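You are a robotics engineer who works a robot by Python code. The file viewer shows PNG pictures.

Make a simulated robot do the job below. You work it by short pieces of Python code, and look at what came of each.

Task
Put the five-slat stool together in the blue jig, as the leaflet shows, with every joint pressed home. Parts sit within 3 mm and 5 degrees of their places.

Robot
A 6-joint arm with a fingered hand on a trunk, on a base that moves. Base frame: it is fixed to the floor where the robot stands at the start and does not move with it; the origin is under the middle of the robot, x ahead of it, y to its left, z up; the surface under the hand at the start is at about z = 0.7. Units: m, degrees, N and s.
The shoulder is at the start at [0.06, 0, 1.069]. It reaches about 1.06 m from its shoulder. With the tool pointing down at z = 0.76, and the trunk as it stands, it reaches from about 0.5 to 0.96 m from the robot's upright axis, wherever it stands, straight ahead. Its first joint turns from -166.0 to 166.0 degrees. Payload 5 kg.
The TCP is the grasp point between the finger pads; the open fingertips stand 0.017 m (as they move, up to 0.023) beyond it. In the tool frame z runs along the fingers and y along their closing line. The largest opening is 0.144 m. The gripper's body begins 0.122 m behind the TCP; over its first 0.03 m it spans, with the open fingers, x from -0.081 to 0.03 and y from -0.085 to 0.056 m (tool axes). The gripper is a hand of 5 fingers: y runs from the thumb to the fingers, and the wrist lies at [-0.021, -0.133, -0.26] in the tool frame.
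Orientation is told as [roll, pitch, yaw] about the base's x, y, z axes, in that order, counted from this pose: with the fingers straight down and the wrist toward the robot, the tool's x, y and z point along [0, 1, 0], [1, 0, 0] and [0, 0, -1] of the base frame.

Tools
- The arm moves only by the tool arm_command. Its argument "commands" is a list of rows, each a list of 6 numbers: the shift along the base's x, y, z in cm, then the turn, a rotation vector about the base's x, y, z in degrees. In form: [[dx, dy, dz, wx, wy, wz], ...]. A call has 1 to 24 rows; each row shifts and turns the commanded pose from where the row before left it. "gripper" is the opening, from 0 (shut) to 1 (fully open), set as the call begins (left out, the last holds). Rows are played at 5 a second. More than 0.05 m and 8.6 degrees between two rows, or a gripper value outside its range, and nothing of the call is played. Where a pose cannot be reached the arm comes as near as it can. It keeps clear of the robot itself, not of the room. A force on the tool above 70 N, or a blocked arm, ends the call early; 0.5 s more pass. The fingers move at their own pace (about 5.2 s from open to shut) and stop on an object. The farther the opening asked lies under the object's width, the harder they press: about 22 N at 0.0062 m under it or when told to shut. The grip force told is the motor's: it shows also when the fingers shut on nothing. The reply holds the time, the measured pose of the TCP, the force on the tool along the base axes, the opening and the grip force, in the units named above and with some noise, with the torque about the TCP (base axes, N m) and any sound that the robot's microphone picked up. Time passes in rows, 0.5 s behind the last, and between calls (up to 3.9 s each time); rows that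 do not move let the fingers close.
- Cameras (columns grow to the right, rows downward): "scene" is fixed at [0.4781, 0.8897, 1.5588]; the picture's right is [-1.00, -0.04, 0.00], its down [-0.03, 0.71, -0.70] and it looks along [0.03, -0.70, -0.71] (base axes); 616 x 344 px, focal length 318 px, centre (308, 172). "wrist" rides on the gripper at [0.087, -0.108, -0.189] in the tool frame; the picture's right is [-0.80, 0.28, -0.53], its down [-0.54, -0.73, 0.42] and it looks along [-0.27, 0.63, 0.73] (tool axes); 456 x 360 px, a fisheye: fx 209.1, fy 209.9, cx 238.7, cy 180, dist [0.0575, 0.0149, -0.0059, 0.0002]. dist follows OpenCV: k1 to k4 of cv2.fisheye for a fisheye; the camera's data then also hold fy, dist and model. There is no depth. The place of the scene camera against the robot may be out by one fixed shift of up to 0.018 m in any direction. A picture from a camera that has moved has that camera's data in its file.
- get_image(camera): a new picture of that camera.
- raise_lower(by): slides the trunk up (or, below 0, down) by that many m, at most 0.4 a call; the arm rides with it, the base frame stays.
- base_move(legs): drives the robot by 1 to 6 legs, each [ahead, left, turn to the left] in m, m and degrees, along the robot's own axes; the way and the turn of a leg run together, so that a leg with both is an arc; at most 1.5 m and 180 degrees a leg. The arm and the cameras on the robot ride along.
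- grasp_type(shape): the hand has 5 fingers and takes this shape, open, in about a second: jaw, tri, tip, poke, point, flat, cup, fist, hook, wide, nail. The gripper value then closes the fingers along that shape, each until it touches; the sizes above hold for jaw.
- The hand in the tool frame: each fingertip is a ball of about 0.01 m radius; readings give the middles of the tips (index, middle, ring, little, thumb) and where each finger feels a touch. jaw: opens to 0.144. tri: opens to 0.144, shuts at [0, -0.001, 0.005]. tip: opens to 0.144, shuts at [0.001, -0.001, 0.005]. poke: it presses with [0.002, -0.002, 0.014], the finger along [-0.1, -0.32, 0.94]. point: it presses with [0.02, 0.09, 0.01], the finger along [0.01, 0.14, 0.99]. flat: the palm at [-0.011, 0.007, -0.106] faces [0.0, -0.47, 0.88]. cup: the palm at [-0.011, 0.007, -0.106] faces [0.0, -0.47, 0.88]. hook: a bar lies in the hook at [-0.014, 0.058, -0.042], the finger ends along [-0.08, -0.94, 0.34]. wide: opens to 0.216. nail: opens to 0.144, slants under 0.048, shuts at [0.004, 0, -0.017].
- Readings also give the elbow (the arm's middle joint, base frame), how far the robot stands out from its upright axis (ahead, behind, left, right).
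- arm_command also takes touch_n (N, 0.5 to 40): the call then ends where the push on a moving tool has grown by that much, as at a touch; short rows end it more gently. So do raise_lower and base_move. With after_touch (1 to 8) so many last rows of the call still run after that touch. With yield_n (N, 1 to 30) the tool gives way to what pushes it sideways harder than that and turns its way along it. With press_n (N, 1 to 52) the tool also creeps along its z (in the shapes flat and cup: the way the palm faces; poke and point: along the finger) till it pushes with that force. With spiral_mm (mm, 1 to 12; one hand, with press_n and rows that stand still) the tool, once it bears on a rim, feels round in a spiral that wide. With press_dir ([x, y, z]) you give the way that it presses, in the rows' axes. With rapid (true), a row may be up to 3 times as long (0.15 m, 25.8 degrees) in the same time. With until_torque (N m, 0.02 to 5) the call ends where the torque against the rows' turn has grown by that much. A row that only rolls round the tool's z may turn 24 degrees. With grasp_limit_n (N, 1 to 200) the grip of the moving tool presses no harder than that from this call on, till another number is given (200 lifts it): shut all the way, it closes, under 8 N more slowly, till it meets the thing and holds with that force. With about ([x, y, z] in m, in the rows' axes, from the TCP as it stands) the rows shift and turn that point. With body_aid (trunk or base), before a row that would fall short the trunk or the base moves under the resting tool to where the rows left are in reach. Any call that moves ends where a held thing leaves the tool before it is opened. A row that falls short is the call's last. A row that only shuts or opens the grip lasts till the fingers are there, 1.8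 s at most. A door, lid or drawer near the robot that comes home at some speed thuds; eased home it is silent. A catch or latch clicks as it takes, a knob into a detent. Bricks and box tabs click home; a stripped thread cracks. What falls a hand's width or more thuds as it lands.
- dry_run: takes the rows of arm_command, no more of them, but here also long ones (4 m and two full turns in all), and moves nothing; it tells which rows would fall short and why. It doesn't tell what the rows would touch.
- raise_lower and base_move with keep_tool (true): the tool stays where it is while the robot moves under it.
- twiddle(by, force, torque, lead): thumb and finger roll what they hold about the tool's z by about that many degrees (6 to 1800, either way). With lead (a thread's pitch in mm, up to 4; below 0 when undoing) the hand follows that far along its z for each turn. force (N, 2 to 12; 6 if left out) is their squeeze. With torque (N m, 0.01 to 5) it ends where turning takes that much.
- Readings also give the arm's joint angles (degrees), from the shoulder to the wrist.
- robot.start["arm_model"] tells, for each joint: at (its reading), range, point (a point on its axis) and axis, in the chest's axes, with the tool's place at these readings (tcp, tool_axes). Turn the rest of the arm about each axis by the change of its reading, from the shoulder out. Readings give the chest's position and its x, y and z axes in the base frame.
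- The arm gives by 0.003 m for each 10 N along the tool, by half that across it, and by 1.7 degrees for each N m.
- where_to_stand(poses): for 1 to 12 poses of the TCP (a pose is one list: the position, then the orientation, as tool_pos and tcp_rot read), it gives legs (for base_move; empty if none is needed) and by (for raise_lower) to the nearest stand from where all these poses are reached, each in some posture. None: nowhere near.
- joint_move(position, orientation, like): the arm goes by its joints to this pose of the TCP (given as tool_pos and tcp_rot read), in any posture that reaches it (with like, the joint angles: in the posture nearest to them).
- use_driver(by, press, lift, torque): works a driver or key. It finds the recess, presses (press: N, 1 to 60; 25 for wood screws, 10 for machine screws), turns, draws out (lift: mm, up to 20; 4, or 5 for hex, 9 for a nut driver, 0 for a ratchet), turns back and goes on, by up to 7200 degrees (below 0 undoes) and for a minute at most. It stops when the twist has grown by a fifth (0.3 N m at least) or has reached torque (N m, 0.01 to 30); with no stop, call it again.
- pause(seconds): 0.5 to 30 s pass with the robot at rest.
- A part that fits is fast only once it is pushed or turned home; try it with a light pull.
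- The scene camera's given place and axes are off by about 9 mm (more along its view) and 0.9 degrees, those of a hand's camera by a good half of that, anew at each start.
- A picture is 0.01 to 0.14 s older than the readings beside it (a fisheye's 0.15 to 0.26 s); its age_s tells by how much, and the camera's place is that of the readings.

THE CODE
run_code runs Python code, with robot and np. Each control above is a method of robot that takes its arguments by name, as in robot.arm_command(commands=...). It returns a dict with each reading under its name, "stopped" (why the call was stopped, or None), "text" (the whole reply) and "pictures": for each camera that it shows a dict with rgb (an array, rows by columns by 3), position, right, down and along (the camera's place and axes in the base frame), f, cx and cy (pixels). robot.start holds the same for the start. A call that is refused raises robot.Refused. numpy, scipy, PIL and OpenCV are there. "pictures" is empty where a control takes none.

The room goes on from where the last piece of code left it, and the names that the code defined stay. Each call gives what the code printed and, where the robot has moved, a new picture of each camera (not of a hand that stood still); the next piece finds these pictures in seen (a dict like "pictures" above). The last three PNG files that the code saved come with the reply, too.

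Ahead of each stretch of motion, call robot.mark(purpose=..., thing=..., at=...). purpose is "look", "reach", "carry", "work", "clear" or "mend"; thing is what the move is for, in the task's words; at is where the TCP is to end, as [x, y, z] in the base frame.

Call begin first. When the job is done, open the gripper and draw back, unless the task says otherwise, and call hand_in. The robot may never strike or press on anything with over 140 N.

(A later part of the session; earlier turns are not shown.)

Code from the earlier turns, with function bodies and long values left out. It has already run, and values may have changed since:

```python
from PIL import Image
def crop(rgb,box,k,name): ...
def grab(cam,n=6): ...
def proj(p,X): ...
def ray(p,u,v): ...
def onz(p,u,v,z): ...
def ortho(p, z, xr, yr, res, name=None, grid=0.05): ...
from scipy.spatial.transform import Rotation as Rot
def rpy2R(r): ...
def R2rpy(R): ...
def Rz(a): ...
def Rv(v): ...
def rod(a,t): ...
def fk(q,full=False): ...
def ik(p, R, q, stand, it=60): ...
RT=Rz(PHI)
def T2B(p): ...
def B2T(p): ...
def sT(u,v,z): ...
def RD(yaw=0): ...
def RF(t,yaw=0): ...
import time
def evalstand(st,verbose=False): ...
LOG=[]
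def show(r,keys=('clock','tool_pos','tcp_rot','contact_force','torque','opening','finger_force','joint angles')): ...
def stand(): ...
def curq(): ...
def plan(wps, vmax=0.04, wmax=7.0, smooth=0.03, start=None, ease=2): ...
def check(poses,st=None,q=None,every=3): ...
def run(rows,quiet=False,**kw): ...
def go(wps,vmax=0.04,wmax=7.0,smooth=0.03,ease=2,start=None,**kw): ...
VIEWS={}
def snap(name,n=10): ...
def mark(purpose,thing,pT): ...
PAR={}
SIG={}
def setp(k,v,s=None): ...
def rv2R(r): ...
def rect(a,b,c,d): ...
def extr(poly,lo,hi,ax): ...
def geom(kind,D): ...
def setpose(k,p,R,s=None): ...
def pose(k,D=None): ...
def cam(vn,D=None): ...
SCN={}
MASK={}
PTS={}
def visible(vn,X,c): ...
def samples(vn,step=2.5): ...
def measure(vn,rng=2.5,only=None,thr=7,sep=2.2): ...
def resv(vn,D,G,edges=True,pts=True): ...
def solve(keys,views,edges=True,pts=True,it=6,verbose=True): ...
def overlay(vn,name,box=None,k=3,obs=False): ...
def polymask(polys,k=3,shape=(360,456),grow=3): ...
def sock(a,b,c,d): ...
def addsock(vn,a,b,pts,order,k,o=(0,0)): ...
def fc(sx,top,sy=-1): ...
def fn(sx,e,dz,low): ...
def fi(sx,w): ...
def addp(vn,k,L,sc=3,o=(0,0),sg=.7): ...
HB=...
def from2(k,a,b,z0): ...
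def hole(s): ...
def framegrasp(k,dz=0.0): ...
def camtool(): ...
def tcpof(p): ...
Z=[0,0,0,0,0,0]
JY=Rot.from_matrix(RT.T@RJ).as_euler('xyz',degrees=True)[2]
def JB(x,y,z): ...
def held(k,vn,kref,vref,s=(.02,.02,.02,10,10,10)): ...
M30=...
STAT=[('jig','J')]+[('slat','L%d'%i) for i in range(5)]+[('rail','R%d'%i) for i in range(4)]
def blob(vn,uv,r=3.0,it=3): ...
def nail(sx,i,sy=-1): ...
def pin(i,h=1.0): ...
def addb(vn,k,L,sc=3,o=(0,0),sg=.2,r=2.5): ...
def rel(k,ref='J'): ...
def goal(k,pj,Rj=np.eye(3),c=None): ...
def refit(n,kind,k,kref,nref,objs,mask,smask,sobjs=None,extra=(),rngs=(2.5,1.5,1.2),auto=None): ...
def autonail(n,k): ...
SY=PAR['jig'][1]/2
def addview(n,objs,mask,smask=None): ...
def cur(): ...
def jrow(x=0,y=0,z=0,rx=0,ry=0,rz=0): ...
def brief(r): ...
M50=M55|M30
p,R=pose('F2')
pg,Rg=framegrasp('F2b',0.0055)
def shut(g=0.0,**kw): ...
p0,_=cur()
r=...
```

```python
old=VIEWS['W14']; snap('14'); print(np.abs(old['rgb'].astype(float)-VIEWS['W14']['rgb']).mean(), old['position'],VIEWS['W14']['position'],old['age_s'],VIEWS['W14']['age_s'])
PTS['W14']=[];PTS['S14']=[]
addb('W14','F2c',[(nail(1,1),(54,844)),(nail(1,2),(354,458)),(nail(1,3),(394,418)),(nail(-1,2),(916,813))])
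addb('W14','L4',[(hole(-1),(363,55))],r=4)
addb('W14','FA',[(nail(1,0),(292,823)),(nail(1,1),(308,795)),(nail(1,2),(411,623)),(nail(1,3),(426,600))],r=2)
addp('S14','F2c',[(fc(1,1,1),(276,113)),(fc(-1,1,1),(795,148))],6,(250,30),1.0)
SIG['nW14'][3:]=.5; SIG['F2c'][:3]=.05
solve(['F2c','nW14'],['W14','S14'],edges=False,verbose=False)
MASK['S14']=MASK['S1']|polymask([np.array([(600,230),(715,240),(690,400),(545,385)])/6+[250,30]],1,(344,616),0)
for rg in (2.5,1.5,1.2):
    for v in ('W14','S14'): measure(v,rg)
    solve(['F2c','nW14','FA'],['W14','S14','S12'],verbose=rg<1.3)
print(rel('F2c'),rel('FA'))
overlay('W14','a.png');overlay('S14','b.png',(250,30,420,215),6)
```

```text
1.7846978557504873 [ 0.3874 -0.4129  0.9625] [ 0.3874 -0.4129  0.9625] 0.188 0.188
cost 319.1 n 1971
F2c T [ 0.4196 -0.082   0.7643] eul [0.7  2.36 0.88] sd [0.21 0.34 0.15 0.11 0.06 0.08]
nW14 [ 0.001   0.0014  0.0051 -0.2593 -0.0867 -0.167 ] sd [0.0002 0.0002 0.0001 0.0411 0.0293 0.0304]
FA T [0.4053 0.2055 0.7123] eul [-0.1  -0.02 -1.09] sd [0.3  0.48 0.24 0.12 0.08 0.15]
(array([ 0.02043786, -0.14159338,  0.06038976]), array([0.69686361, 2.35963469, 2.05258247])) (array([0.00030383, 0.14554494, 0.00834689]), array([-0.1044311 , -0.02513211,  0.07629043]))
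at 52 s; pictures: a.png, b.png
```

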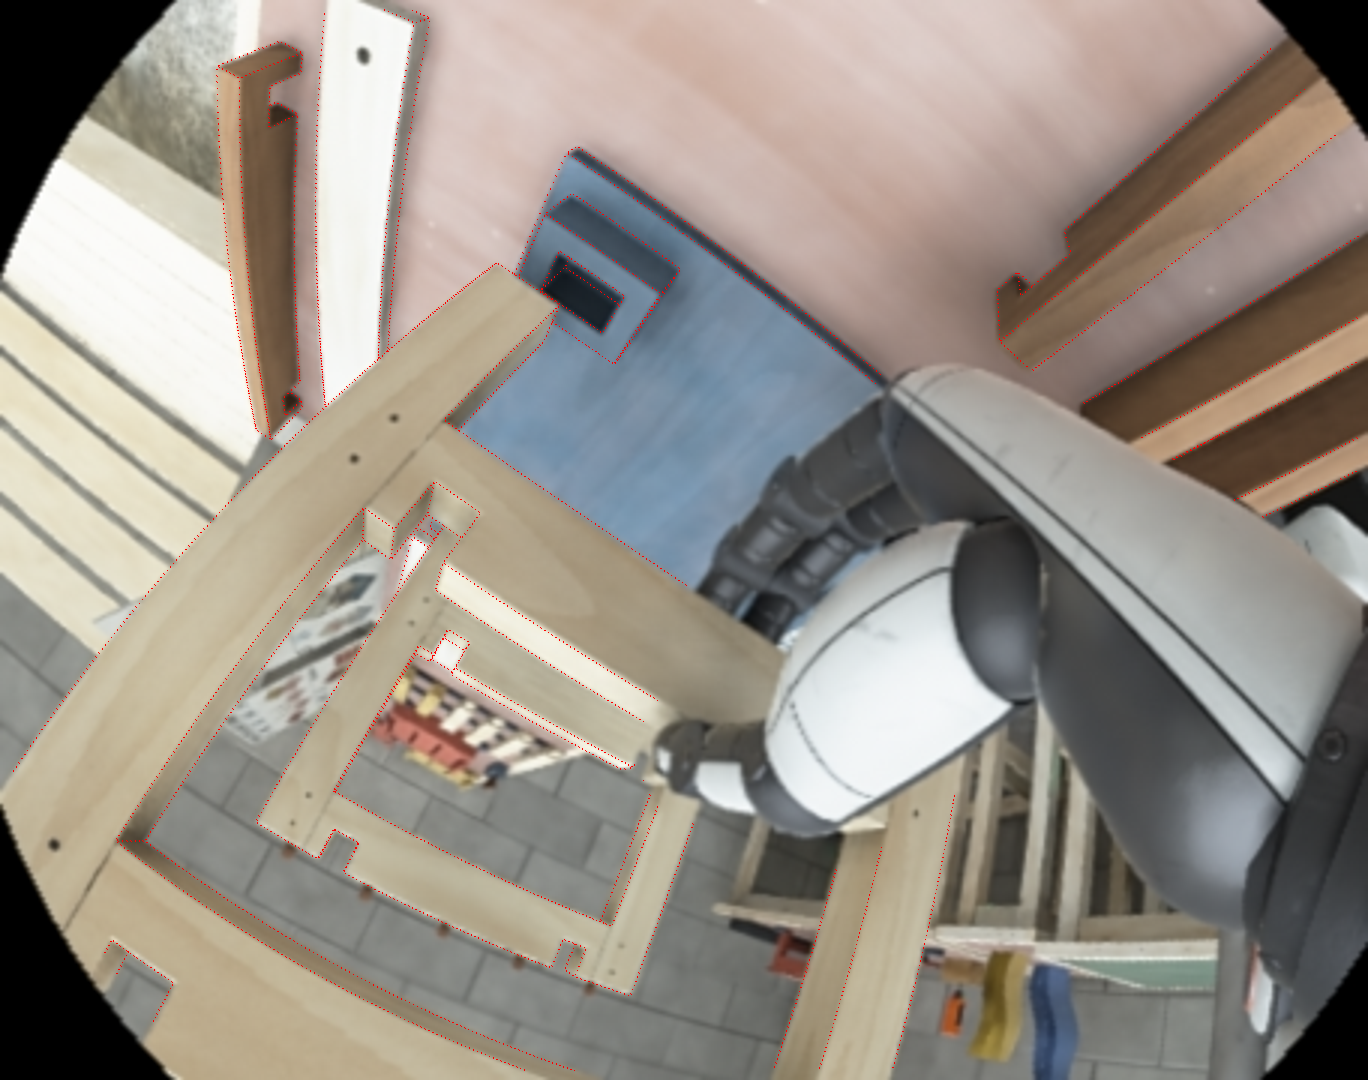

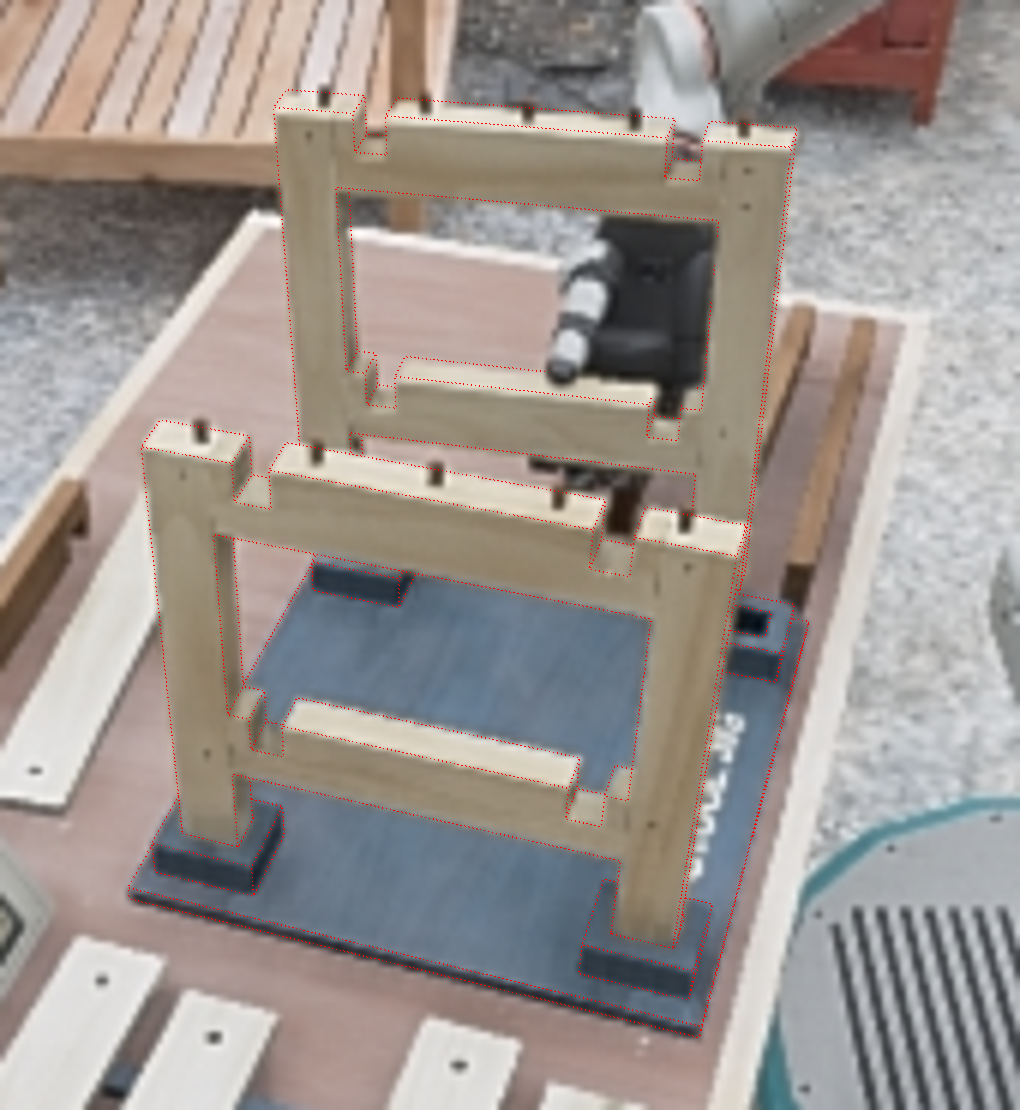

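```python
def tcpview(vn):
    a,A=tcpof(VIEWS[vn]); n=PAR['n'+vn]; t=np.array(VIEWS[vn]['read']['tool_pos']); r=rv2R(n[3:]); return t+n[:3]+r@(a-t),r@A
def held(k,vn,kref,vref,s=(.02,.02,.02,10,10,10)):
    a,A=tcpview(vref) if 'n'+vref in PAR else tcpof(VIEWS[vref]); b,B=tcpof(VIEWS[vn]); p,R=pose(kref); M=B@A.T; setpose(k,b+M@(p-a),M@R,s)
def go(wps,vmax=0.04,wmax=7.0,smooth=0.03,ease=2,start=None,still=1,**kw):
    rows,_=plan(wps,vmax,wmax,smooth,start,ease); return run(rows+[Z]*(0 if 'touch_n' in kw else still),**kw)
def run(rows,**kw):
    n=int(np.ceil(len(rows)/24)); k=int(np.ceil(len(rows)/n))
    for i in range(0,len(rows),k):
        r=robot.arm_command(commands=rows[i:i+k],**kw)
        if r['stopped']: break
    return brief(r)
r=go([goal('F2c',[0,-SY,.041],c=tcpview('W14'))],vmax=0.012,wmax=2,ease=1)
snap('15'); refit('15','frame','F2d','F2c','14',STAT+[('frame','FA')],M30,MASK['S14'],[('jig','J'),('frame','FA')],auto=autonail)
overlay('W15','a.png',(130,40,290,180),8);overlay('S15','b.png',(250,30,420,215),6)
```

```text
t 53.7 J [ -22.  -151.4  149. ] F [-0.8  0.2 -5.5] M [-0.02  0.07 -0.01] open 0.0356 22.2 stopped None {'touch': [[0.0073, 0.0222, 0.0058], [-0.0147, 0.0211, 0.0068], [-0.0398, 0.0202, 0.0008], None, [-0.0014, -0.0241, 0.0043]]}
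cost 217.8 n 1739
F2d T [ 0.3989 -0.0837  0.7479] eul [-0.22 -0.21 -1.38] sd [0.2  0.3  0.13 0.09 0.06 0.07]
nW15 [ 0.0009  0.0006  0.0006 -0.2047  0.0359 -0.041 ] sd [0.0001 0.0001 0.0001 0.0299 0.0213 0.0198]
rel [  -0.2 -143.8   44. ] [-0.22 -0.21 -0.21]
at 54 s; pictures: scene, wrist, a.png, b.png
```

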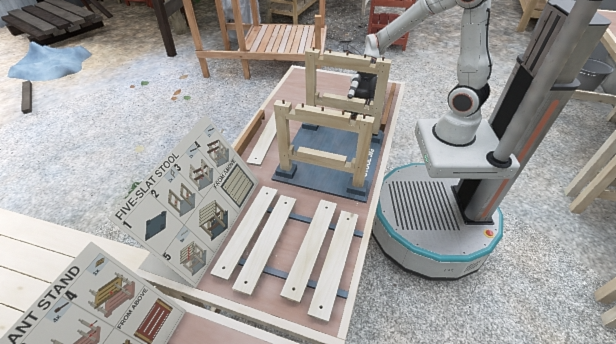

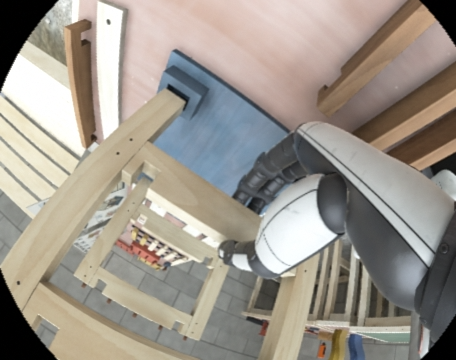

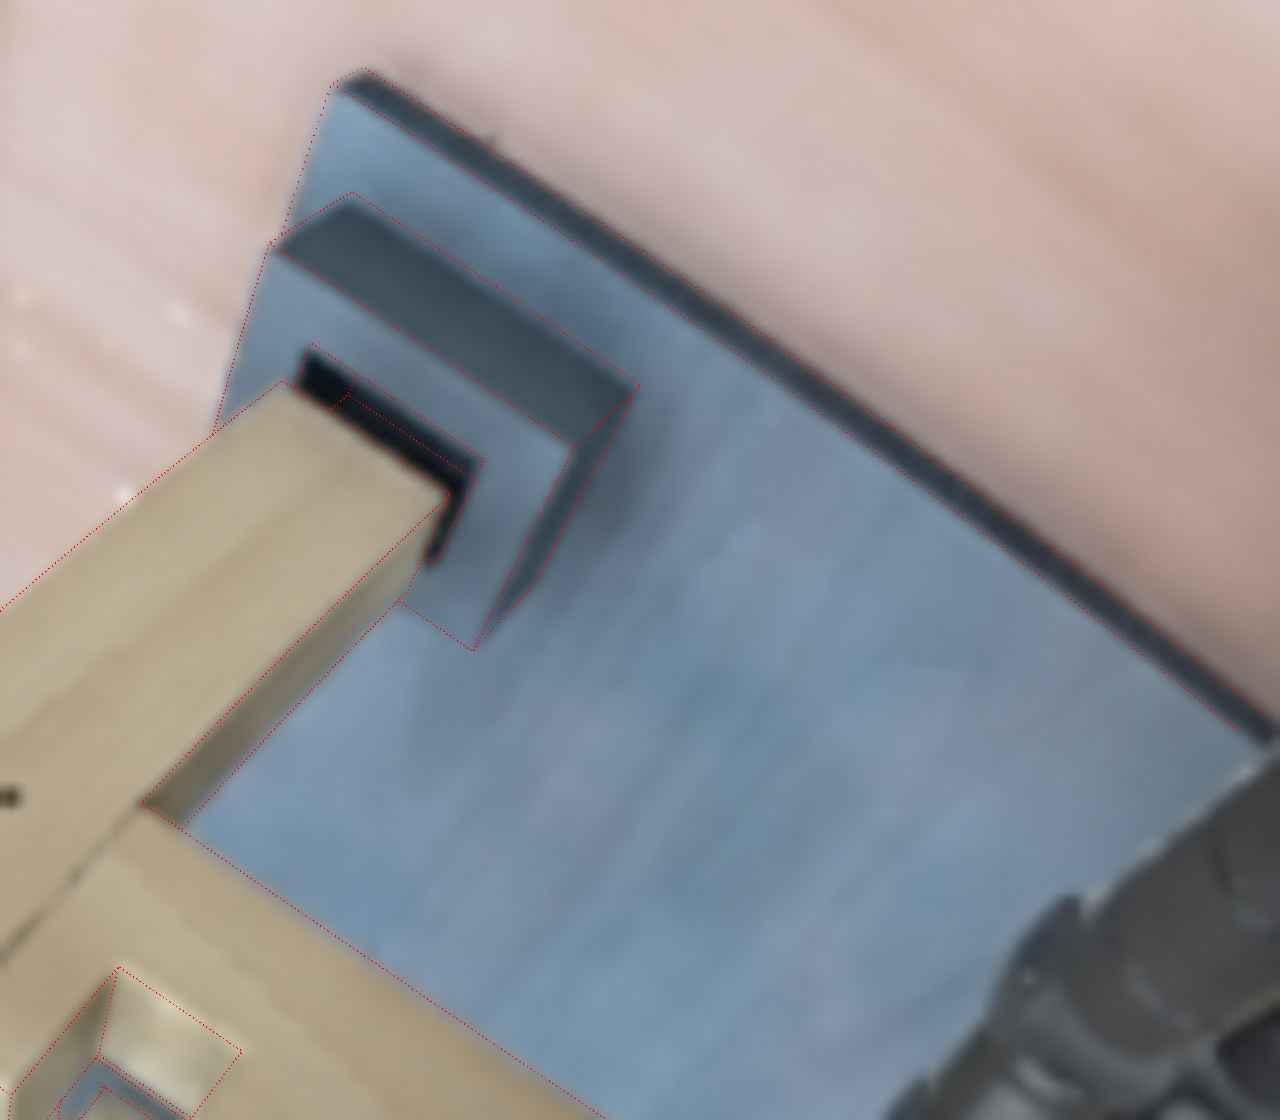

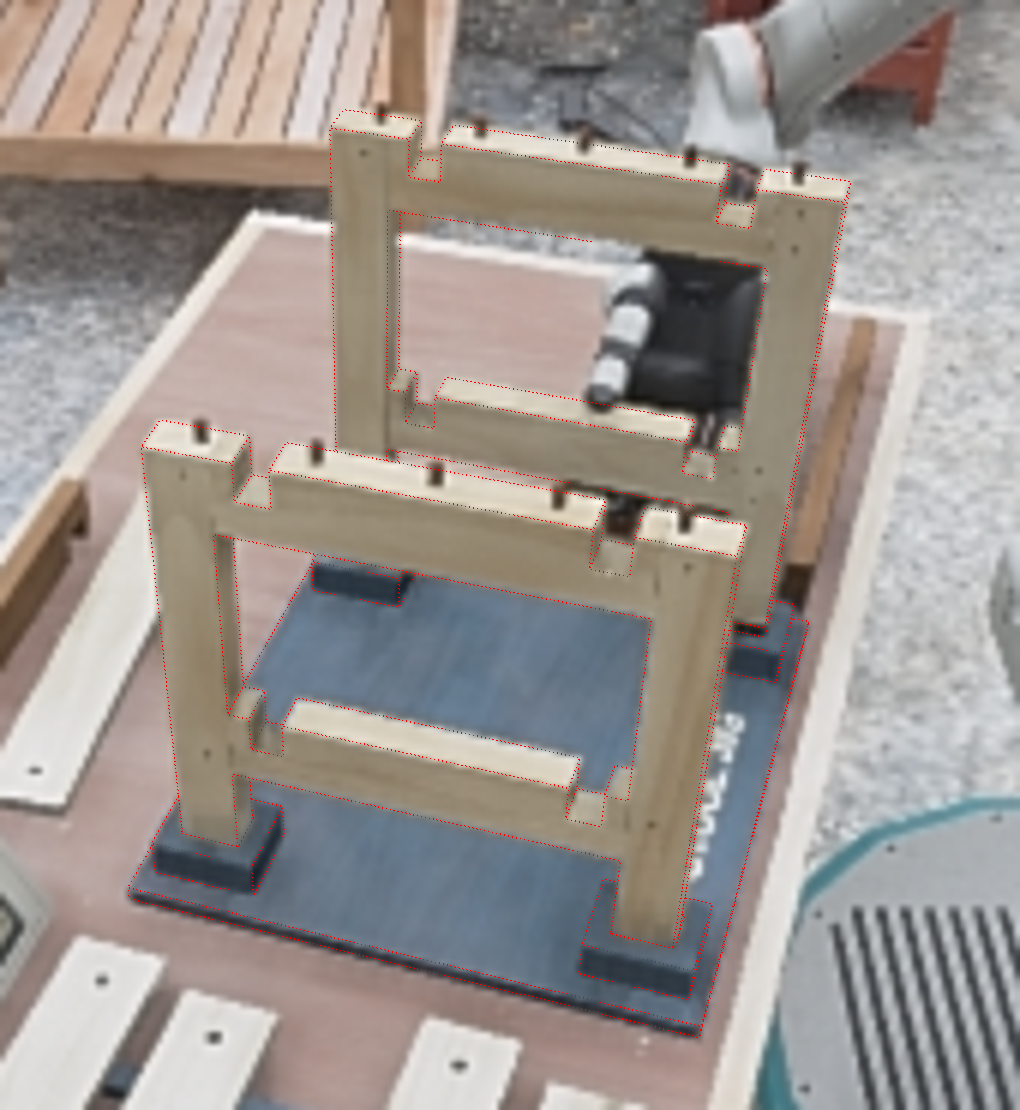

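```python
VV=['W0','W1','W2','W3','W4','S1','W7','S7','W8','S8','W9','S9','W14','S14','W15','S15']
KEYS=['cw','cs','iw','is','jig','frame','slat','rail','nail','J','F1','F2','F1a','F1b','F1c','FA','F2c','F2d']+['n'+v for v in VV if v[0]=='W']+['L%d'%i for i in range(5)]+['R%d'%i for i in range(4)]
for v in ('nW2','nW3','nW4','nW7'): SIG[v][:]=[.002]*3+[.3]*3
SIG['nW14'][:]=[.004]*3+[.3]*3
t=time.time()
for it in range(2):
    for v in VV: measure(v,1.2)
    solve(KEYS,VV,it=3,verbose=it==1)
print(time.time()-t)
for k in ('F1b','F1c','FA','F2d'): a,b=rel(k); print(k,np.round(a*1000,1),np.round(b,2))
overlay('W15','a.png',(130,40,290,180),8)
```

```text
cost 1141.5 n 10831
cw [-0.      0.0019 -0.003   0.5268 -0.1731  0.1511] sd [0.0011 0.0011 0.0009 0.0944 0.1022 0.0704]
cs [ 0.0161 -0.0161  0.0178 -0.4165 -0.1003  1.0491] sd [0.0019 0.0014 0.0036 0.1014 0.1068 0.0599]
iw [-0.0034 -0.1515 -0.2692 -0.0011  0.0017] sd [0.0011 0.3621 0.3527 0.0007 0.0005]
is [ 0.0005 -0.077  -0.3929] sd [0.0031 0.4698 0.4465]
jig [0.2649 0.291  0.0375 0.0272 0.0642 0.0538 0.0356 0.3504 0.38   0.0104] sd [0.0006 0.0007 0.0003 0.0003 0.0002 0.0002 0.0003 0.0008 0.0009 0.0002]
frame [0.3    0.301  0.0258 0.0356 0.046  0.1307 0.0453 0.0917 0.0201 0.0235 0.0919 0.0231] sd [0.0007 0.0008 0.0001 0.0001 0.0001 0.0004 0.0001 0.0003 0.0002 0.0001 0.0003 0.0002]
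slat [0.3447 0.0567 0.0118 0.2909 0.004 ] sd [0.0008 0.0002 0.0002 0.0007 0.02  ]
rail [0.3434 0.0187 0.0446 0.2907 0.0275 0.023 ] sd [0.0009 0.0001 0.0002 0.0009 0.0005 0.0004]
nail [0.1284 0.2889 0.2666 0.1189 0.0968] sd [0.0003 0.0008 0.0007 0.0004 0.0004]
J T [0.402  0.0606 0.7021] eul [-0.    0.   -1.23] sd [1.12 0.63 1.   0.01 0.01 0.07]
F1 T [ 0.5843 -0.6166  0.7395] eul [-90.    -0.    -6.54] sd [1.47 1.75 0.98 0.01 0.01 0.09]
F2 T [ 0.5695 -0.5544  0.7133] eul [-90.   -0.   -6.5] sd [1.42 1.62 1.02 0.01 0.01 0.09]
F1a T [0.4024 0.2045 0.7688] eul [-3.76  0.8  -1.63] sd [1.19 0.74 0.95 0.11 0.07 0.1 ]
F1b T [0.4049 0.2064 0.7445] eul [-0.14 -0.01 -1.26] sd [1.19 0.76 0.97 0.12 0.07 0.1 ]
F1c T [0.4052 0.2054 0.7129] eul [-0.69 -0.01 -1.13] sd [1.19 0.76 1.01 0.12 0.07 0.1 ]
FA T [0.4048 0.2064 0.7127] eul [-0.02  0.05 -1.17] sd [1.2  0.83 1.01 0.13 0.08 0.17]
F2c T [ 0.4192 -0.0815  0.7638] eul [1.08 2.42 0.72] sd [1.14 0.82 0.95 0.12 0.08 0.11]
F2d T [ 0.3983 -0.0834  0.7473] eul [ 0.   -0.16 -1.55] sd [1.11 0.8  0.97 0.11 0.08 0.1 ]
nW0 [-0.0009  0.0001 -0.0001  0.1121  0.013   0.0055] sd [0.0007 0.0008 0.0008 0.0752 0.0861 0.0722]
nW1 [ 0.0008 -0.0002  0.0014  0.1007 -0.0256 -0.052 ] sd [0.0007 0.0008 0.0007 0.0776 0.0831 0.0754]
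nW2 [-0.0009  0.0013 -0.0013  0.0048  0.009  -0.0726] sd [0.0006 0.001  0.0007 0.0782 0.0942 0.079 ]
nW3 [-0.0002  0.0002  0.0006 -0.1937  0.0077 -0.0757] sd [0.0007 0.0011 0.0007 0.0876 0.0984 0.0899]
nW4 [-0.0014  0.     -0.0011  0.1958  0.4118 -0.0564] sd [0.001  0.0013 0.0008 0.1097 0.1025 0.0993]
nW7 [-0.0003 -0.0009 -0.0008  0.1101 -0.1694  0.1197] sd [0.0006 0.0006 0.0005 0.0866 0.0736 0.0771]
nW8 [ 0.0012  0.001   0.0003  0.1325 -0.1111  0.0663] sd [0.0005 0.0006 0.0005 0.0772 0.0655 0.0704]
nW9 [ 0.0006 -0.      0.0002 -0.0817  0.0472  0.0881] sd [0.0005 0.0006 0.0005 0.0719 0.065  0.0681]
nW14 [-0.      0.      0.0044 -0.0699 -0.0866 -0.1043] sd [0.0005 0.0007 0.0006 0.074  0.0661 0.067 ]
nW15 [-0.0002 -0.0005 -0.0003 -0.0706  0.0169 -0.0198] sd [0.0006 0.0006 0.0006 0.0711 0.0636 0.0645]
L0 T [0.5692 0.4738 0.7123] eul [ 0.   -0.   -2.26] sd [1.68 1.14 1.13 0.01 0.01 0.15]
L1 T [0.4921 0.4944 0.7127] eul [ 0.   -0.   -1.75] sd [1.52 1.1  1.   0.01 0.01 0.11]
L2 T [0.3584 0.474  0.7135] eul [-0.   -0.   -2.62] sd [1.29 1.08 1.02 0.01 0.01 0.11]
L3 T [0.2783 0.4988 0.7141] eul [-0.   -0.   -1.34] sd [1.19 1.19 1.05 0.01 0.01 0.1 ]
L4 T [0.6871 0.0223 0.7011] eul [-0.   0.   3.6] sd [1.64 0.76 1.04 0.01 0.01 0.09]
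R0 T [ 0.375  -0.3738  0.7012] eul [0.   0.   1.05] sd [1.13 1.22 1.03 0.01 0.01 0.09]
R1 T [ 0.2895 -0.3217  0.7015] eul [-0.    0.   -3.22] sd [1.08 1.15 1.03 0.01 0.01 0.11]
R2 T [ 0.2337 -0.3158  0.7016] eul [-0.    0.   -1.05] sd [1.1  1.79 1.03 0.01 0.01 0.14]
R3 T [0.7567 0.074  0.7012] eul [-0.   0.   0.9] sd [1.87 0.83 1.09 0.01 0.01 0.11]
17.884421348571777
F1b [ -0.2 145.8  42.4] [-0.14 -0.01 -0.03]
F1c [  0.1 144.9  10.9] [-0.69 -0.01  0.1 ]
FA [ -0.3 145.9  10.6] [-0.02  0.05  0.06]
F2d [  -0.6 -144.1   45.2] [ 0.   -0.16 -0.32]
at 54 s; pictures: a.png
```

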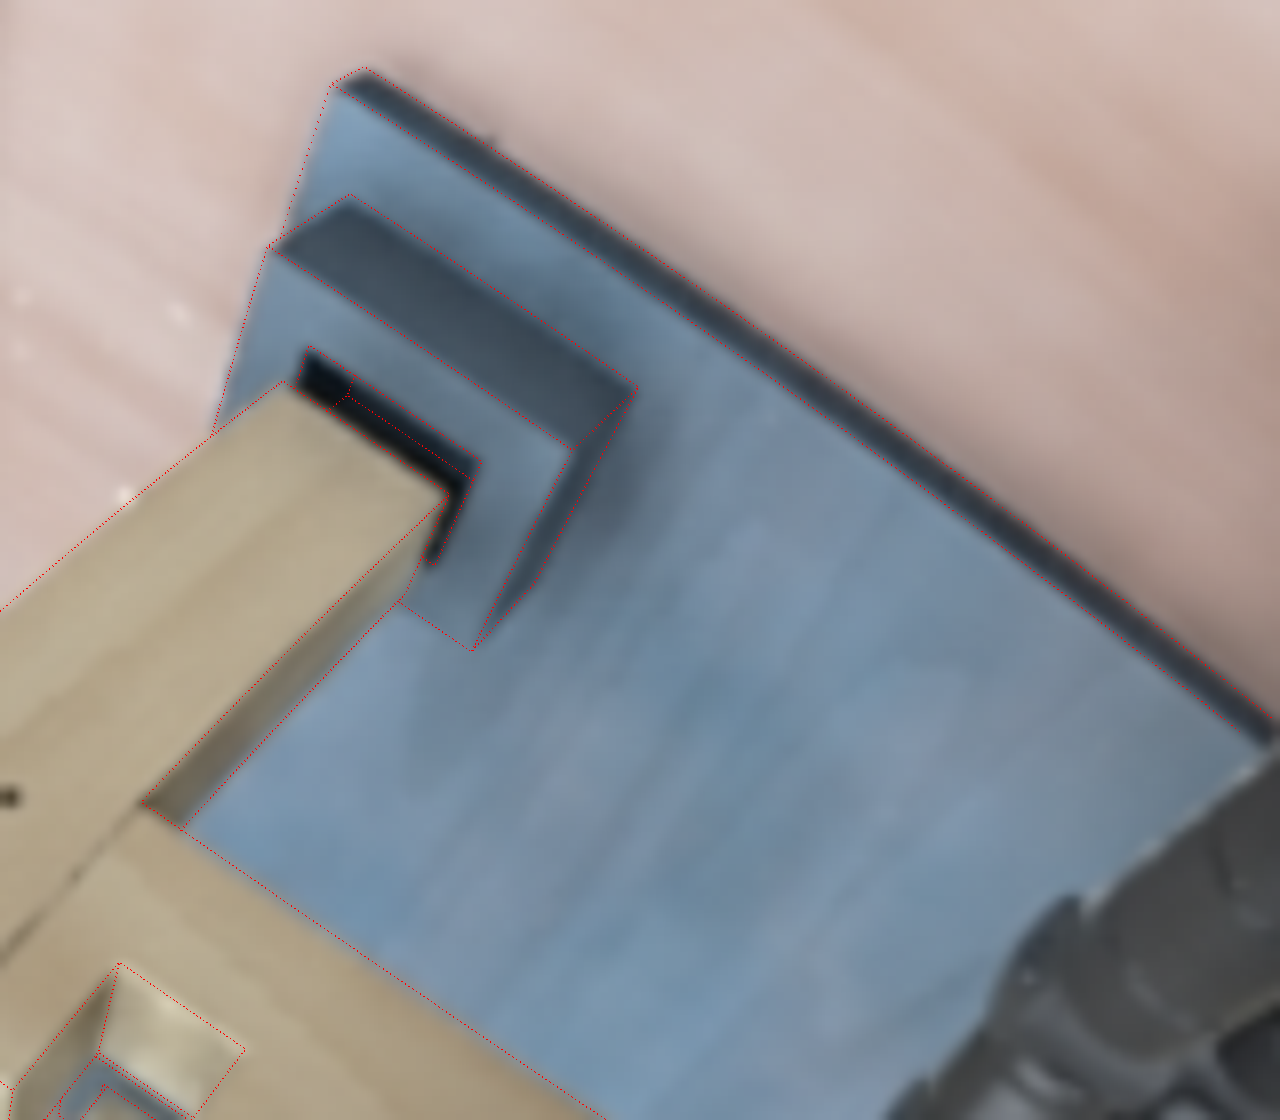

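```python
def relrows(k,pj,n=2,Rj=np.eye(3)):
    c=cur(); p,R=goal(k,pj,Rj,c=c); d=np.r_[100*(p-c[0]),Rot.from_matrix(R@c[1].T).as_rotvec(degrees=True)]/n
    return [list(map(float,d))]*n
SY=PAR['jig'][1]/2
rows=relrows('F2d',[0,-SY+.0002,.040],2)+[jrow(z=-2)]*3+[jrow(z=-3)]*10
r=brief(robot.arm_command(commands=rows,touch_n=11))
```

```text
t 57.5 J [ -21.2 -153.1  115. ] F [ 1.   0.7 -2.6] M [ 0.    0.19 -0.03] open 0.0353 21.2 stopped stopped in row 15: the force on the tool changed by as much as was asked; the commanded pose now lies on the row's line, as far along as the tool got {'touch': [[0.0087, 0.021, 0.0061], [-0.0148, 0.0205, 0.0064], [-0.0371, 0.0193, 0.0002], None, [-0.0011, -0.0252, 0.0039]], 'stopped in row 15': "the force on the tool changed by as much as was asked; the commanded pose now lies on the row's line, as far along as the tool got"}
at 58 s; pictures: scene, wrist
```

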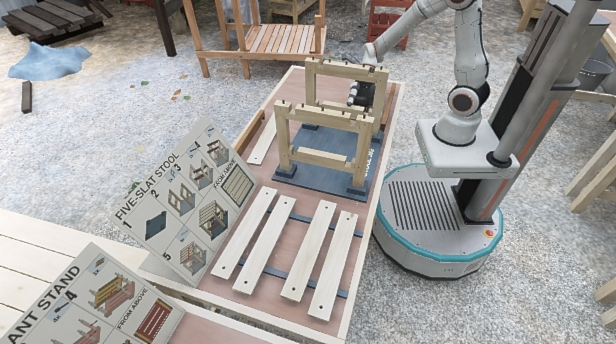

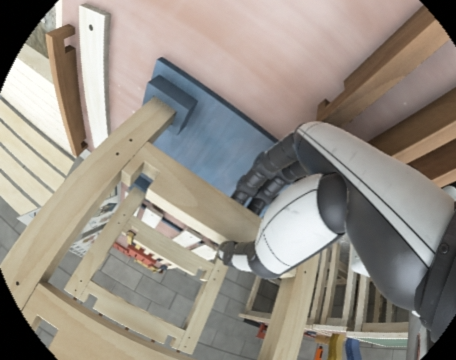

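```python
mark('work','second side frame',B2T(cur()[0]))
r=brief(robot.arm_command(commands=[jrow(z=-3)]*4+[Z,Z]))
snap('16'); 
setpose('FB',JB(0,-SY,.7127),pose('J')[1],[.003,.003,.003,3,1,1]); addview('16',STAT+[('frame','FA'),('frame','FB')],M30,MASK['S14']); SCN['S16']=[('jig','J'),('frame','FA'),('frame','FB')]
for rg in (2.5,1.5,1.2):
    for v in ('W16','S16'): measure(v,rg)
    autonail('16','FB'); solve(['FB','nW16'],['W16','S16'],verbose=rg<1.3)
print(rel('FB'))
```

```text
t 58.8 J [ -19.1 -153.7  109.3] F [ 1.4 -0.5 19.2] M [ 0.16 -0.    0.  ] open 0.0345 21.4 stopped None {'touch': [[0.0088, 0.016, 0.0054], [-0.0148, 0.0147, 0.0051], None, None, [-0.0015, -0.0313, 0.0056]]}
cost 132.3 n 1644
FB T [ 0.3991 -0.0838  0.7122] eul [ 0.07 -0.02 -1.03] sd [0.19 0.32 0.12 0.1  0.06 0.06]
nW16 [ 0.     -0.001  -0.0006 -0.022   0.174  -0.0049] sd [0.0001 0.0001 0.0001 0.0252 0.0198 0.0177]
(array([ 0.00016902, -0.14441885,  0.01013078]), array([ 0.06907775, -0.01588935,  0.20116258]))
at 59 s; pictures: scene, wrist
```

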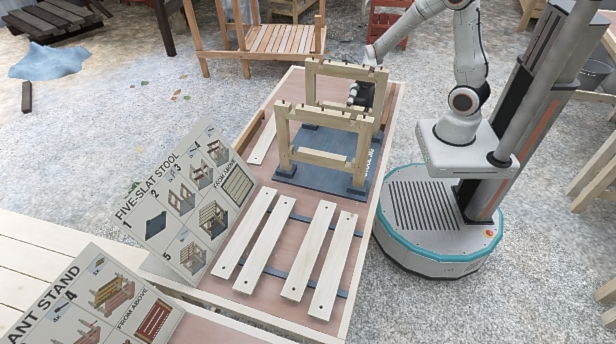

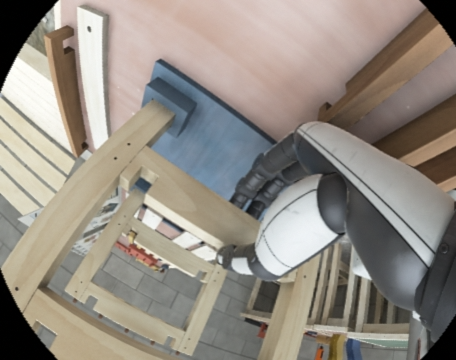

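```python
P={}
for i in range(4): a=B2T(pose('R%d'%i)[0]); P['r%d'%i]=((a[0],a[1],.735),RD()); P['ru%d'%i]=((a[0]-.1*(i==3),a[1],1.09),RD(30*(i<2)))
for i in range(5): a=B2T(pose('L%d'%i)[0]); P['s%d'%i]=((a[0],a[1],.72),RD()); P['su%d'%i]=((a[0],a[1],1.06),RD())
for x in (-.092,.092):
    for y in (-.08,0,.08): P['l%s%s'%(x,y)]=(B2T(JB(x,y,.835)),RD())
for x in (-.122,.122):
    for y in (-.145,0,.145): P['t%s%s'%(x,y)]=(B2T(JB(x,y,1.02)),RD())
P['mid']=(B2T(JB(.03,0,.92)),RD(52));P['midu']=(B2T(JB(.03,0,1.1)),RD(52))
res=[]
for u in (-.2,-.18,-.16,-.14,-.12):
  for v in (-.05,0,.05,.1,.15):
    for z in (.85,.9):
        b=T2B([u,v,0]); o=evalstand([b[0],b[1],0,z]); res.append((round(float(o.min()),1),u,v,z,list(P)[o.argmin()]))
res.sort(reverse=True); print(res[:14])
_,u,v,z,_=[x for x in res if x[3]==.9][0]; b=T2B([u,v,0]); evalstand([b[0],b[1],0,z],True);print(b)
# threading clearance
from scipy.optimize import minimize
def boxdist(X,objs):
    d=np.full(len(X),9.)
    for kind,k in objs:
        p,R=pose(k); Y=(X-p)@R; B=geom(kind,PAR)[1]
        if kind=='frame': B=np.r_[B,[[i*.061-.004,i*.061+.004,-.004,.004,.3,.314] for i in range(-2,3)]]
        for b in B:
            q=np.maximum(b[0::2]-Y,Y-b[1::2]); d=np.minimum(d,np.linalg.norm(np.maximum(q,0),axis=1)+np.minimum(q.max(1),0))
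    return d
RP=np.array([(x,y,z) for x in np.linspace(-.172,.172,70) for y in (-.0093,.0093) for z in (-.012,.033)])
def HP(op=.02):
    h=op/2+.01; S=[]
    for x in (.009,-.016,-.039,-.062):
        z0=.005 if x>-.05 else -.017
        S+=[(x,h,z0,.011),(x,h+.012,z0-.025,.012),(x,max(h+.012,.045),-.05,.013),(x,.03,-.09,.022)]
    S+=[(0,-h,.004,.011),(0,-h-.015,-.025,.013),(0,-.06,-.06,.02),(0,-.06,-.1,.028),(-.025,-.01,-.12,.055),(-.022,-.05,-.16,.052),(-.021,-.091,-.204,.045),(-.021,-.133,-.26,.065),(.087,-.108,-.189,.028),(.05,-.1,-.195,.012)]
    return np.array(S)
def clear(poses,objs,pts=None,op=.02):
    H=HP(op); a=[];b=[]
    for p,R in poses:
        a.append((boxdist(H[:,:3]@R.T+p,objs)-H[:,3]).min()); b.append(boxdist(pts@R.T+p,objs).min() if pts is not None else 9)
    return np.round(np.array(a)*1000),np.round(np.array(b)*1000)
FR=[('frame','FA'),('frame','FB')]
ZJ=pose('J')[0][2]; JY=Rot.from_matrix(RT.T@pose('J')[1]).as_euler('xyz',degrees=True)[2]
def thread(x):
    return [(JB(.035,0,ZJ+.40),RD(JY+53)),(JB(.035,0,ZJ+.225),RD(JY+53)),(JB(.03,.02,ZJ+.21),RD(JY+39)),(JB(.012,.03,ZJ+.205),RD(JY+25)),(JB(x*.4,.01,ZJ+.2),RD(JY+10)),(JB(x*.85,0,ZJ+.195),RD(JY)),(JB(x,0,ZJ+.187),RD(JY))]
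for x in (.092,-.092):
    w=thread(x); rows,poses=plan(w[1:],vmax=.025,wmax=5,smooth=.015,start=w[0]); print(len(rows)); print(*clear(poses,FR,RP),sep='\n')
```

```text
[(2.0, -0.12, 0.05, 0.9, 'l-0.0920'), (-10.7, -0.14, 0.05, 0.9, 'ru0'), (-11.3, -0.16, 0.05, 0.9, 'ru0'), (-11.4, -0.12, 0, 0.9, 'su0'), (-12.2, -0.14, 0, 0.9, 'su0'), (-12.4, -0.12, 0.05, 0.85, 'ru0'), (-12.5, -0.18, 0.05, 0.9, 'su0'), (-12.8, -0.12, 0.1, 0.9, 'ru0'), (-13.0, -0.14, 0.05, 0.85, 'ru0'), (-13.3, -0.12, 0, 0.85, 'su0'), (-13.4, -0.14, 0.1, 0.9, 'ru0'), (-13.4, -0.16, 0, 0.9, 'su0'), (-13.6, -0.12, -0.05, 0.9, 'su0'), (-13.8, -0.2, 0.05, 0.9, 'su4')]
   r0 [  73.   27.   99.   34.   50. -102.] 0.0 0.094 48
   ru0 [  74.   44.   19.  -16.  142. -127.] 0.0001 0.013 17
   r1 [  78.   14.  116.   39.   50. -112.] 0.0 0.097 31
   ru1 [  78.   17.   61.   -7.  126. -129.] 0.0 0.078 38
   r2 [  84.   10.  122.   38.   53. -119.] 0.0001 0.104 25
   ru2 [ 84.  -1.  83.   3. 101. -99.] 0.0 0.108 63
   r3 [ 17.  48.  63.  -8.  37. -11.] 0.0 0.081 61
   ru3 [ 17.  29.  44. -23.  83. -25.] 0.0 0.052 42
   s0 [-22.  39.  80. -50.  42.  54.] 0.0001 0.076 67
   su0 [-22.  40.  31. -51.  95.   7.] 0.0 0.031 29
   s1 [-28.  33.  91. -56.  42.  66.] 0.0001 0.078 56
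   su1 [-28.  26.  52. -52.  89.  19.] 0.0 0.062 50
   s2 [-37.  19. 113. -65.  43.  83.] 0.0 0.082 34
   su2 [-38.   6.  79. -56.  87.  32.] 0.0001 0.095 68
   s3 [-47.  16. 117. -66.  49.  90.] 0.0 0.093 30
   su3 [-47.   3.  83. -61.  93.  38.] 0.0 0.099 64
   s4 [ 22.  38.  83.   3.  26. -20.] 0.0001 0.059 64
   su4 [ 22.  35.  38. -20.  83. -30.] 0.0001 0.044 36
   l-0.092-0.08 [ 40. -28. 143.  16.  39. -51.] 0.0 0.059 4
   l-0.0920 [ 22. -32. 145.  -2.  35. -19.] 0.0 0.049 2
   l-0.0920.08 [  3. -30. 144. -25.  36.  15.] 0.0 0.052 3
   l0.092-0.08 [ 30.   2. 115.  11.  32. -37.] 0.0 0.062 32
   l0.0920 [ 20.   1. 117.  -2.  29. -15.] 0.0 0.057 30
   l0.0920.08 [  9.   1. 117. -17.  30.   7.] 0.0 0.058 30
   t-0.122-0.145 [ 55. -30. 118.   4.  76. -66.] 0.0001 0.095 29
   t-0.1220 [ 22. -39. 123. -15.  70. -26.] 0.0 0.073 24
   t-0.1220.145 [-14. -34. 120. -40.  73.  14.] 0.0 0.087 27
   t0.122-0.145 [ 37.   5.  86.  -2.  64. -44.] 0.0 0.104 61
   t0.1220 [ 20.   0.  91. -13.  60. -21.] 0.0 0.108 56
   t0.1220.145 [  2.   3.  88. -28.  62.   1.] 0.0 0.104 59
   mid [  32.    0.  106.   17.   76. -103.] 0.0 0.125 41
   midu [ 32.   1.  79.   2. 102. -99.] 0.0 0.103 62
[-0.10156954  0.08113957  0.        ]
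21
[124. 116. 106.  93.  79.  69.  64.  59.  58.  61.  66.  64.  62.  61.  68.  69.  62.  57.  50.  47.  47.]
[51. 39. 24. 23. 22. 22. 22. 26. 20. 14. 12.  8. 14. 20. 26. 28. 26. 24. 21. 17. 13.]
21
[124. 116. 106.  93.  79.  69.  64.  59.  58.  61.  66.  64.  62.  61.  68.  69.  63.  58.  51.  48.  48.]
[51. 39. 24. 23. 22. 22. 22. 26. 20. 14. 12.  8. 14. 22. 29. 28. 26. 24. 21. 17. 13.]
at 59 s; pictures: none, as the robot has not moved
```

```python
def railgrasp(k,dz=0):
    p,R=pose(k); yaw=Rot.from_matrix(RT.T@R).as_euler('xyz',degrees=True)[2]
    return p+R@np.array([0,.004,0])+[0,0,PAR['rail'][2]-.012+dz],RD(yaw)
pg,Rg=railgrasp('R0')
p0,Rc=cur(); p1=p0+[0,0,.005]
W=[(JB(-.02,-.24,.835),RF(85,JY+5)),(pg+[0,0,.095],Rv(RT@np.array([10,0,-10]))@Rg),(pg+[0,0,.045],Rg)]
rows,poses=plan(W,wmax=8,start=(p1,Rc),ease=1); check(poses); print(clear(poses,FR+STAT,op=.07)[0])
print(robot.dry_run(commands=rows[:24])['text'],len(rows))
```

```text
0 [ 0.379 -0.111  0.821] [ 41.  15. 124.  25.  91.   9.] 0.0 0.137 5
3 [ 0.377 -0.195  0.834] [ 45.  16. 112.   6.  97.   6.] 0.0 0.132 3
6 [ 0.376 -0.236  0.833] [ 45.  11. 111.   2.  88.  -4.] 0.0 0.132 4
9 [ 0.376 -0.278  0.832] [ 46.   5. 114.   3.  75. -15.] 0.0 0.133 5
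12 [ 0.375 -0.32   0.83 ] [ 48.  -2. 120.   9.  60. -30.] 0.0 0.116 6
15 [ 0.375 -0.361  0.829] [ 53.  -8. 127.  25.  46. -58.] 0.0001 0.086 11
18 [ 0.375 -0.37   0.779] [ 51.  -6. 134.  37.  34. -81.] 0.0 0.065 4
[ 4. 14. 21. 23. 23. 23. 25. 26. 27. 29. 32. 36. 41. 47. 54. 61. 57. 41. 33.]
every row is in reach
fingertips at the last pose, as now bent (base frame): [[0.281, -0.456, 0.761], [0.274, -0.48, 0.761], [0.269, -0.502, 0.767], [0.263, -0.524, 0.784], [0.218, -0.45, 0.76]] 19
at 59 s; pictures: scene, wrist
```

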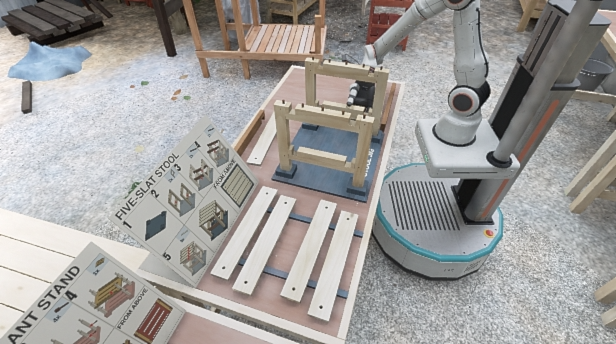

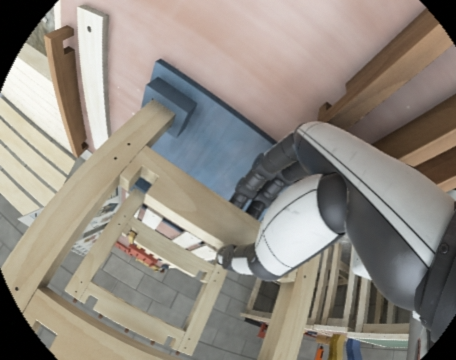

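```python
mark('clear','second side frame',B2T(W[0][0]))
r=brief(robot.arm_command(commands=[jrow(z=3)]*3+[Z]*2,gripper=0.47))
mark('reach','first low rail',B2T(pg))
W[0]=(JB(-.02,-.24,.845),RF(85,JY+5))
r=go(W,wmax=8,ease=1)
snap('17'); ALL=lambda *ex:[o for o in STAT if o[1] not in ex]
p,R=pose('R0'); setpose('R0b',p,R,[.02,.02,.001,.1,.1,5]); addview('17',ALL('R0')+FR+[('rail','R0b')],M50); SCN['S17']=[('jig','J')]+FR
for rg in (3,1.5,1.2):
    for v in ('W17','S17'): measure(v,rg)
    solve(['R0b','nW17'],['W17'],verbose=rg<1.3)
overlay('W17','a.png')
```

```text
t 60.9 J [ -21.7 -152.8  111.4] F [-0.   0.1 -0.1] M [ 0.   -0.01  0.01] open 0.0668 0.1 stopped None {}
t 65.2 J [ -17.6 -431.7   75.8] F [0.1 0.1 0.4] M [ 0.02  0.01 -0.03] open 0.0668 0.1 stopped None {}
cost 111.0 n 1109
R0b T [ 0.3751 -0.3738  0.7012] eul [-0.01  0.01  1.11] sd [0.28 0.38 0.57 0.1  0.09 0.08]
nW17 [-0.001   0.0012  0.0001  0.0201  0.0175 -0.0659] sd [0.0001 0.0002 0.0002 0.0636 0.032  0.024 ]
at 65 s; pictures: scene, wrist, a.png
```

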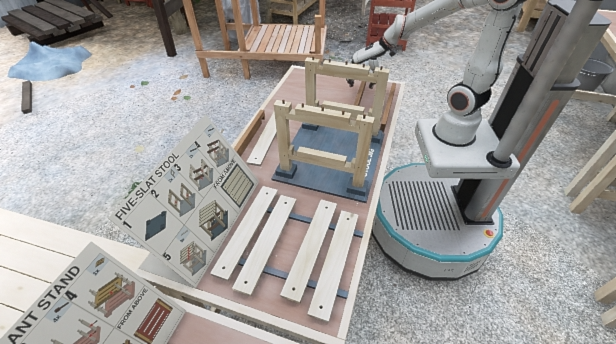

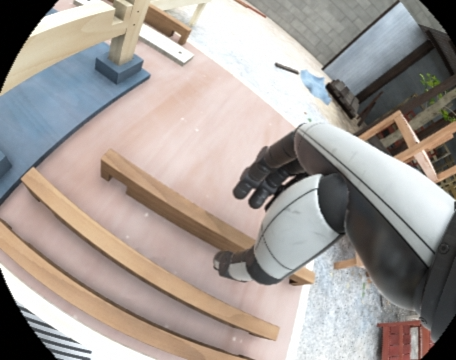

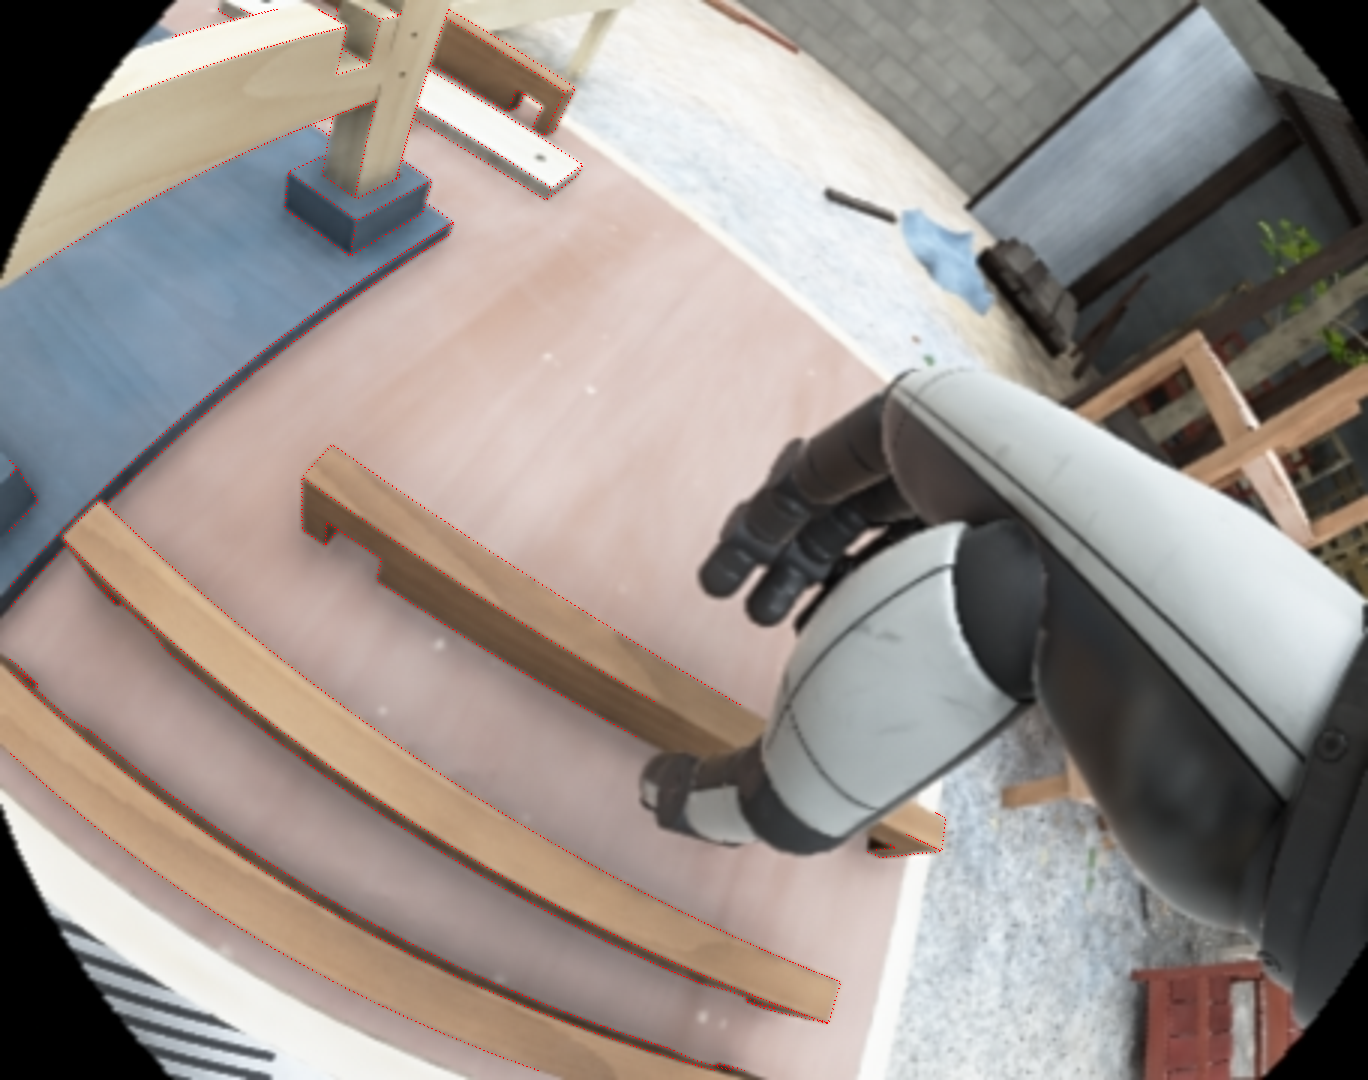

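```python
pg,Rg=railgrasp('R0b')
r=go([(pg,Rg)],vmax=.015,ease=1,start=tcpview('W17'),still=0,gripper=0.24)
r=shut(); snap('18')
M13=polymask([HB,[(885,395),(790,435),(690,590),(688,640),(760,680),(810,665),(900,550)],[(780,670),(665,670),(655,710),(675,770),(740,800),(790,850)]])
p,R=pose('R0b'); setpose('R0c',p,R,[.02,.02,.005,3,5,5]); addview('18',ALL('R0')+FR+[('rail','R0c')],M13)
for rg in (3,1.5,1.2):
    measure('W18',rg); solve(['R0c','nW18'],['W18'],verbose=rg<1.3)
overlay('W18','a.png')
```

```text
t 66.5 J [ -16.6 -429.3   33.5] F [ 0.4 -0.3  1.3] M [0.01 0.03 0.01] open 0.0347 0.1 stopped None {}
t 68.2 J [ -16.7 -429.4   33.7] F [ 0.  -0.1  0.3] M [-0.04 -0.02  0.1 ] open 0.0128 21.7 stopped None {'touch': [[0.0086, 0.0094, 0.0055], [-0.0146, 0.0077, 0.0053], [-0.0381, 0.0062, -0.0009], None, [0.0008, -0.0101, 0.0037]]}
[[0.008, 0.018, 0.0054], [-0.0146, 0.0148, 0.0064], [-0.039, 0.014, 0.0002], [-0.0599, 0.0129, -0.0169], [0.0006, -0.0185, 0.0036]]
cost 127.9 n 988
R0c T [ 0.3766 -0.3758  0.7016] eul [0.75 1.15 1.37] sd [1.23 1.19 2.   1.01 1.   0.7 ]
nW18 [ 0.0002  0.0004 -0.001   0.0073 -0.116  -0.1495] sd [0.     0.0001 0.0002 0.0696 0.0292 0.0203]
at 68 s; pictures: scene, wrist, a.png
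```

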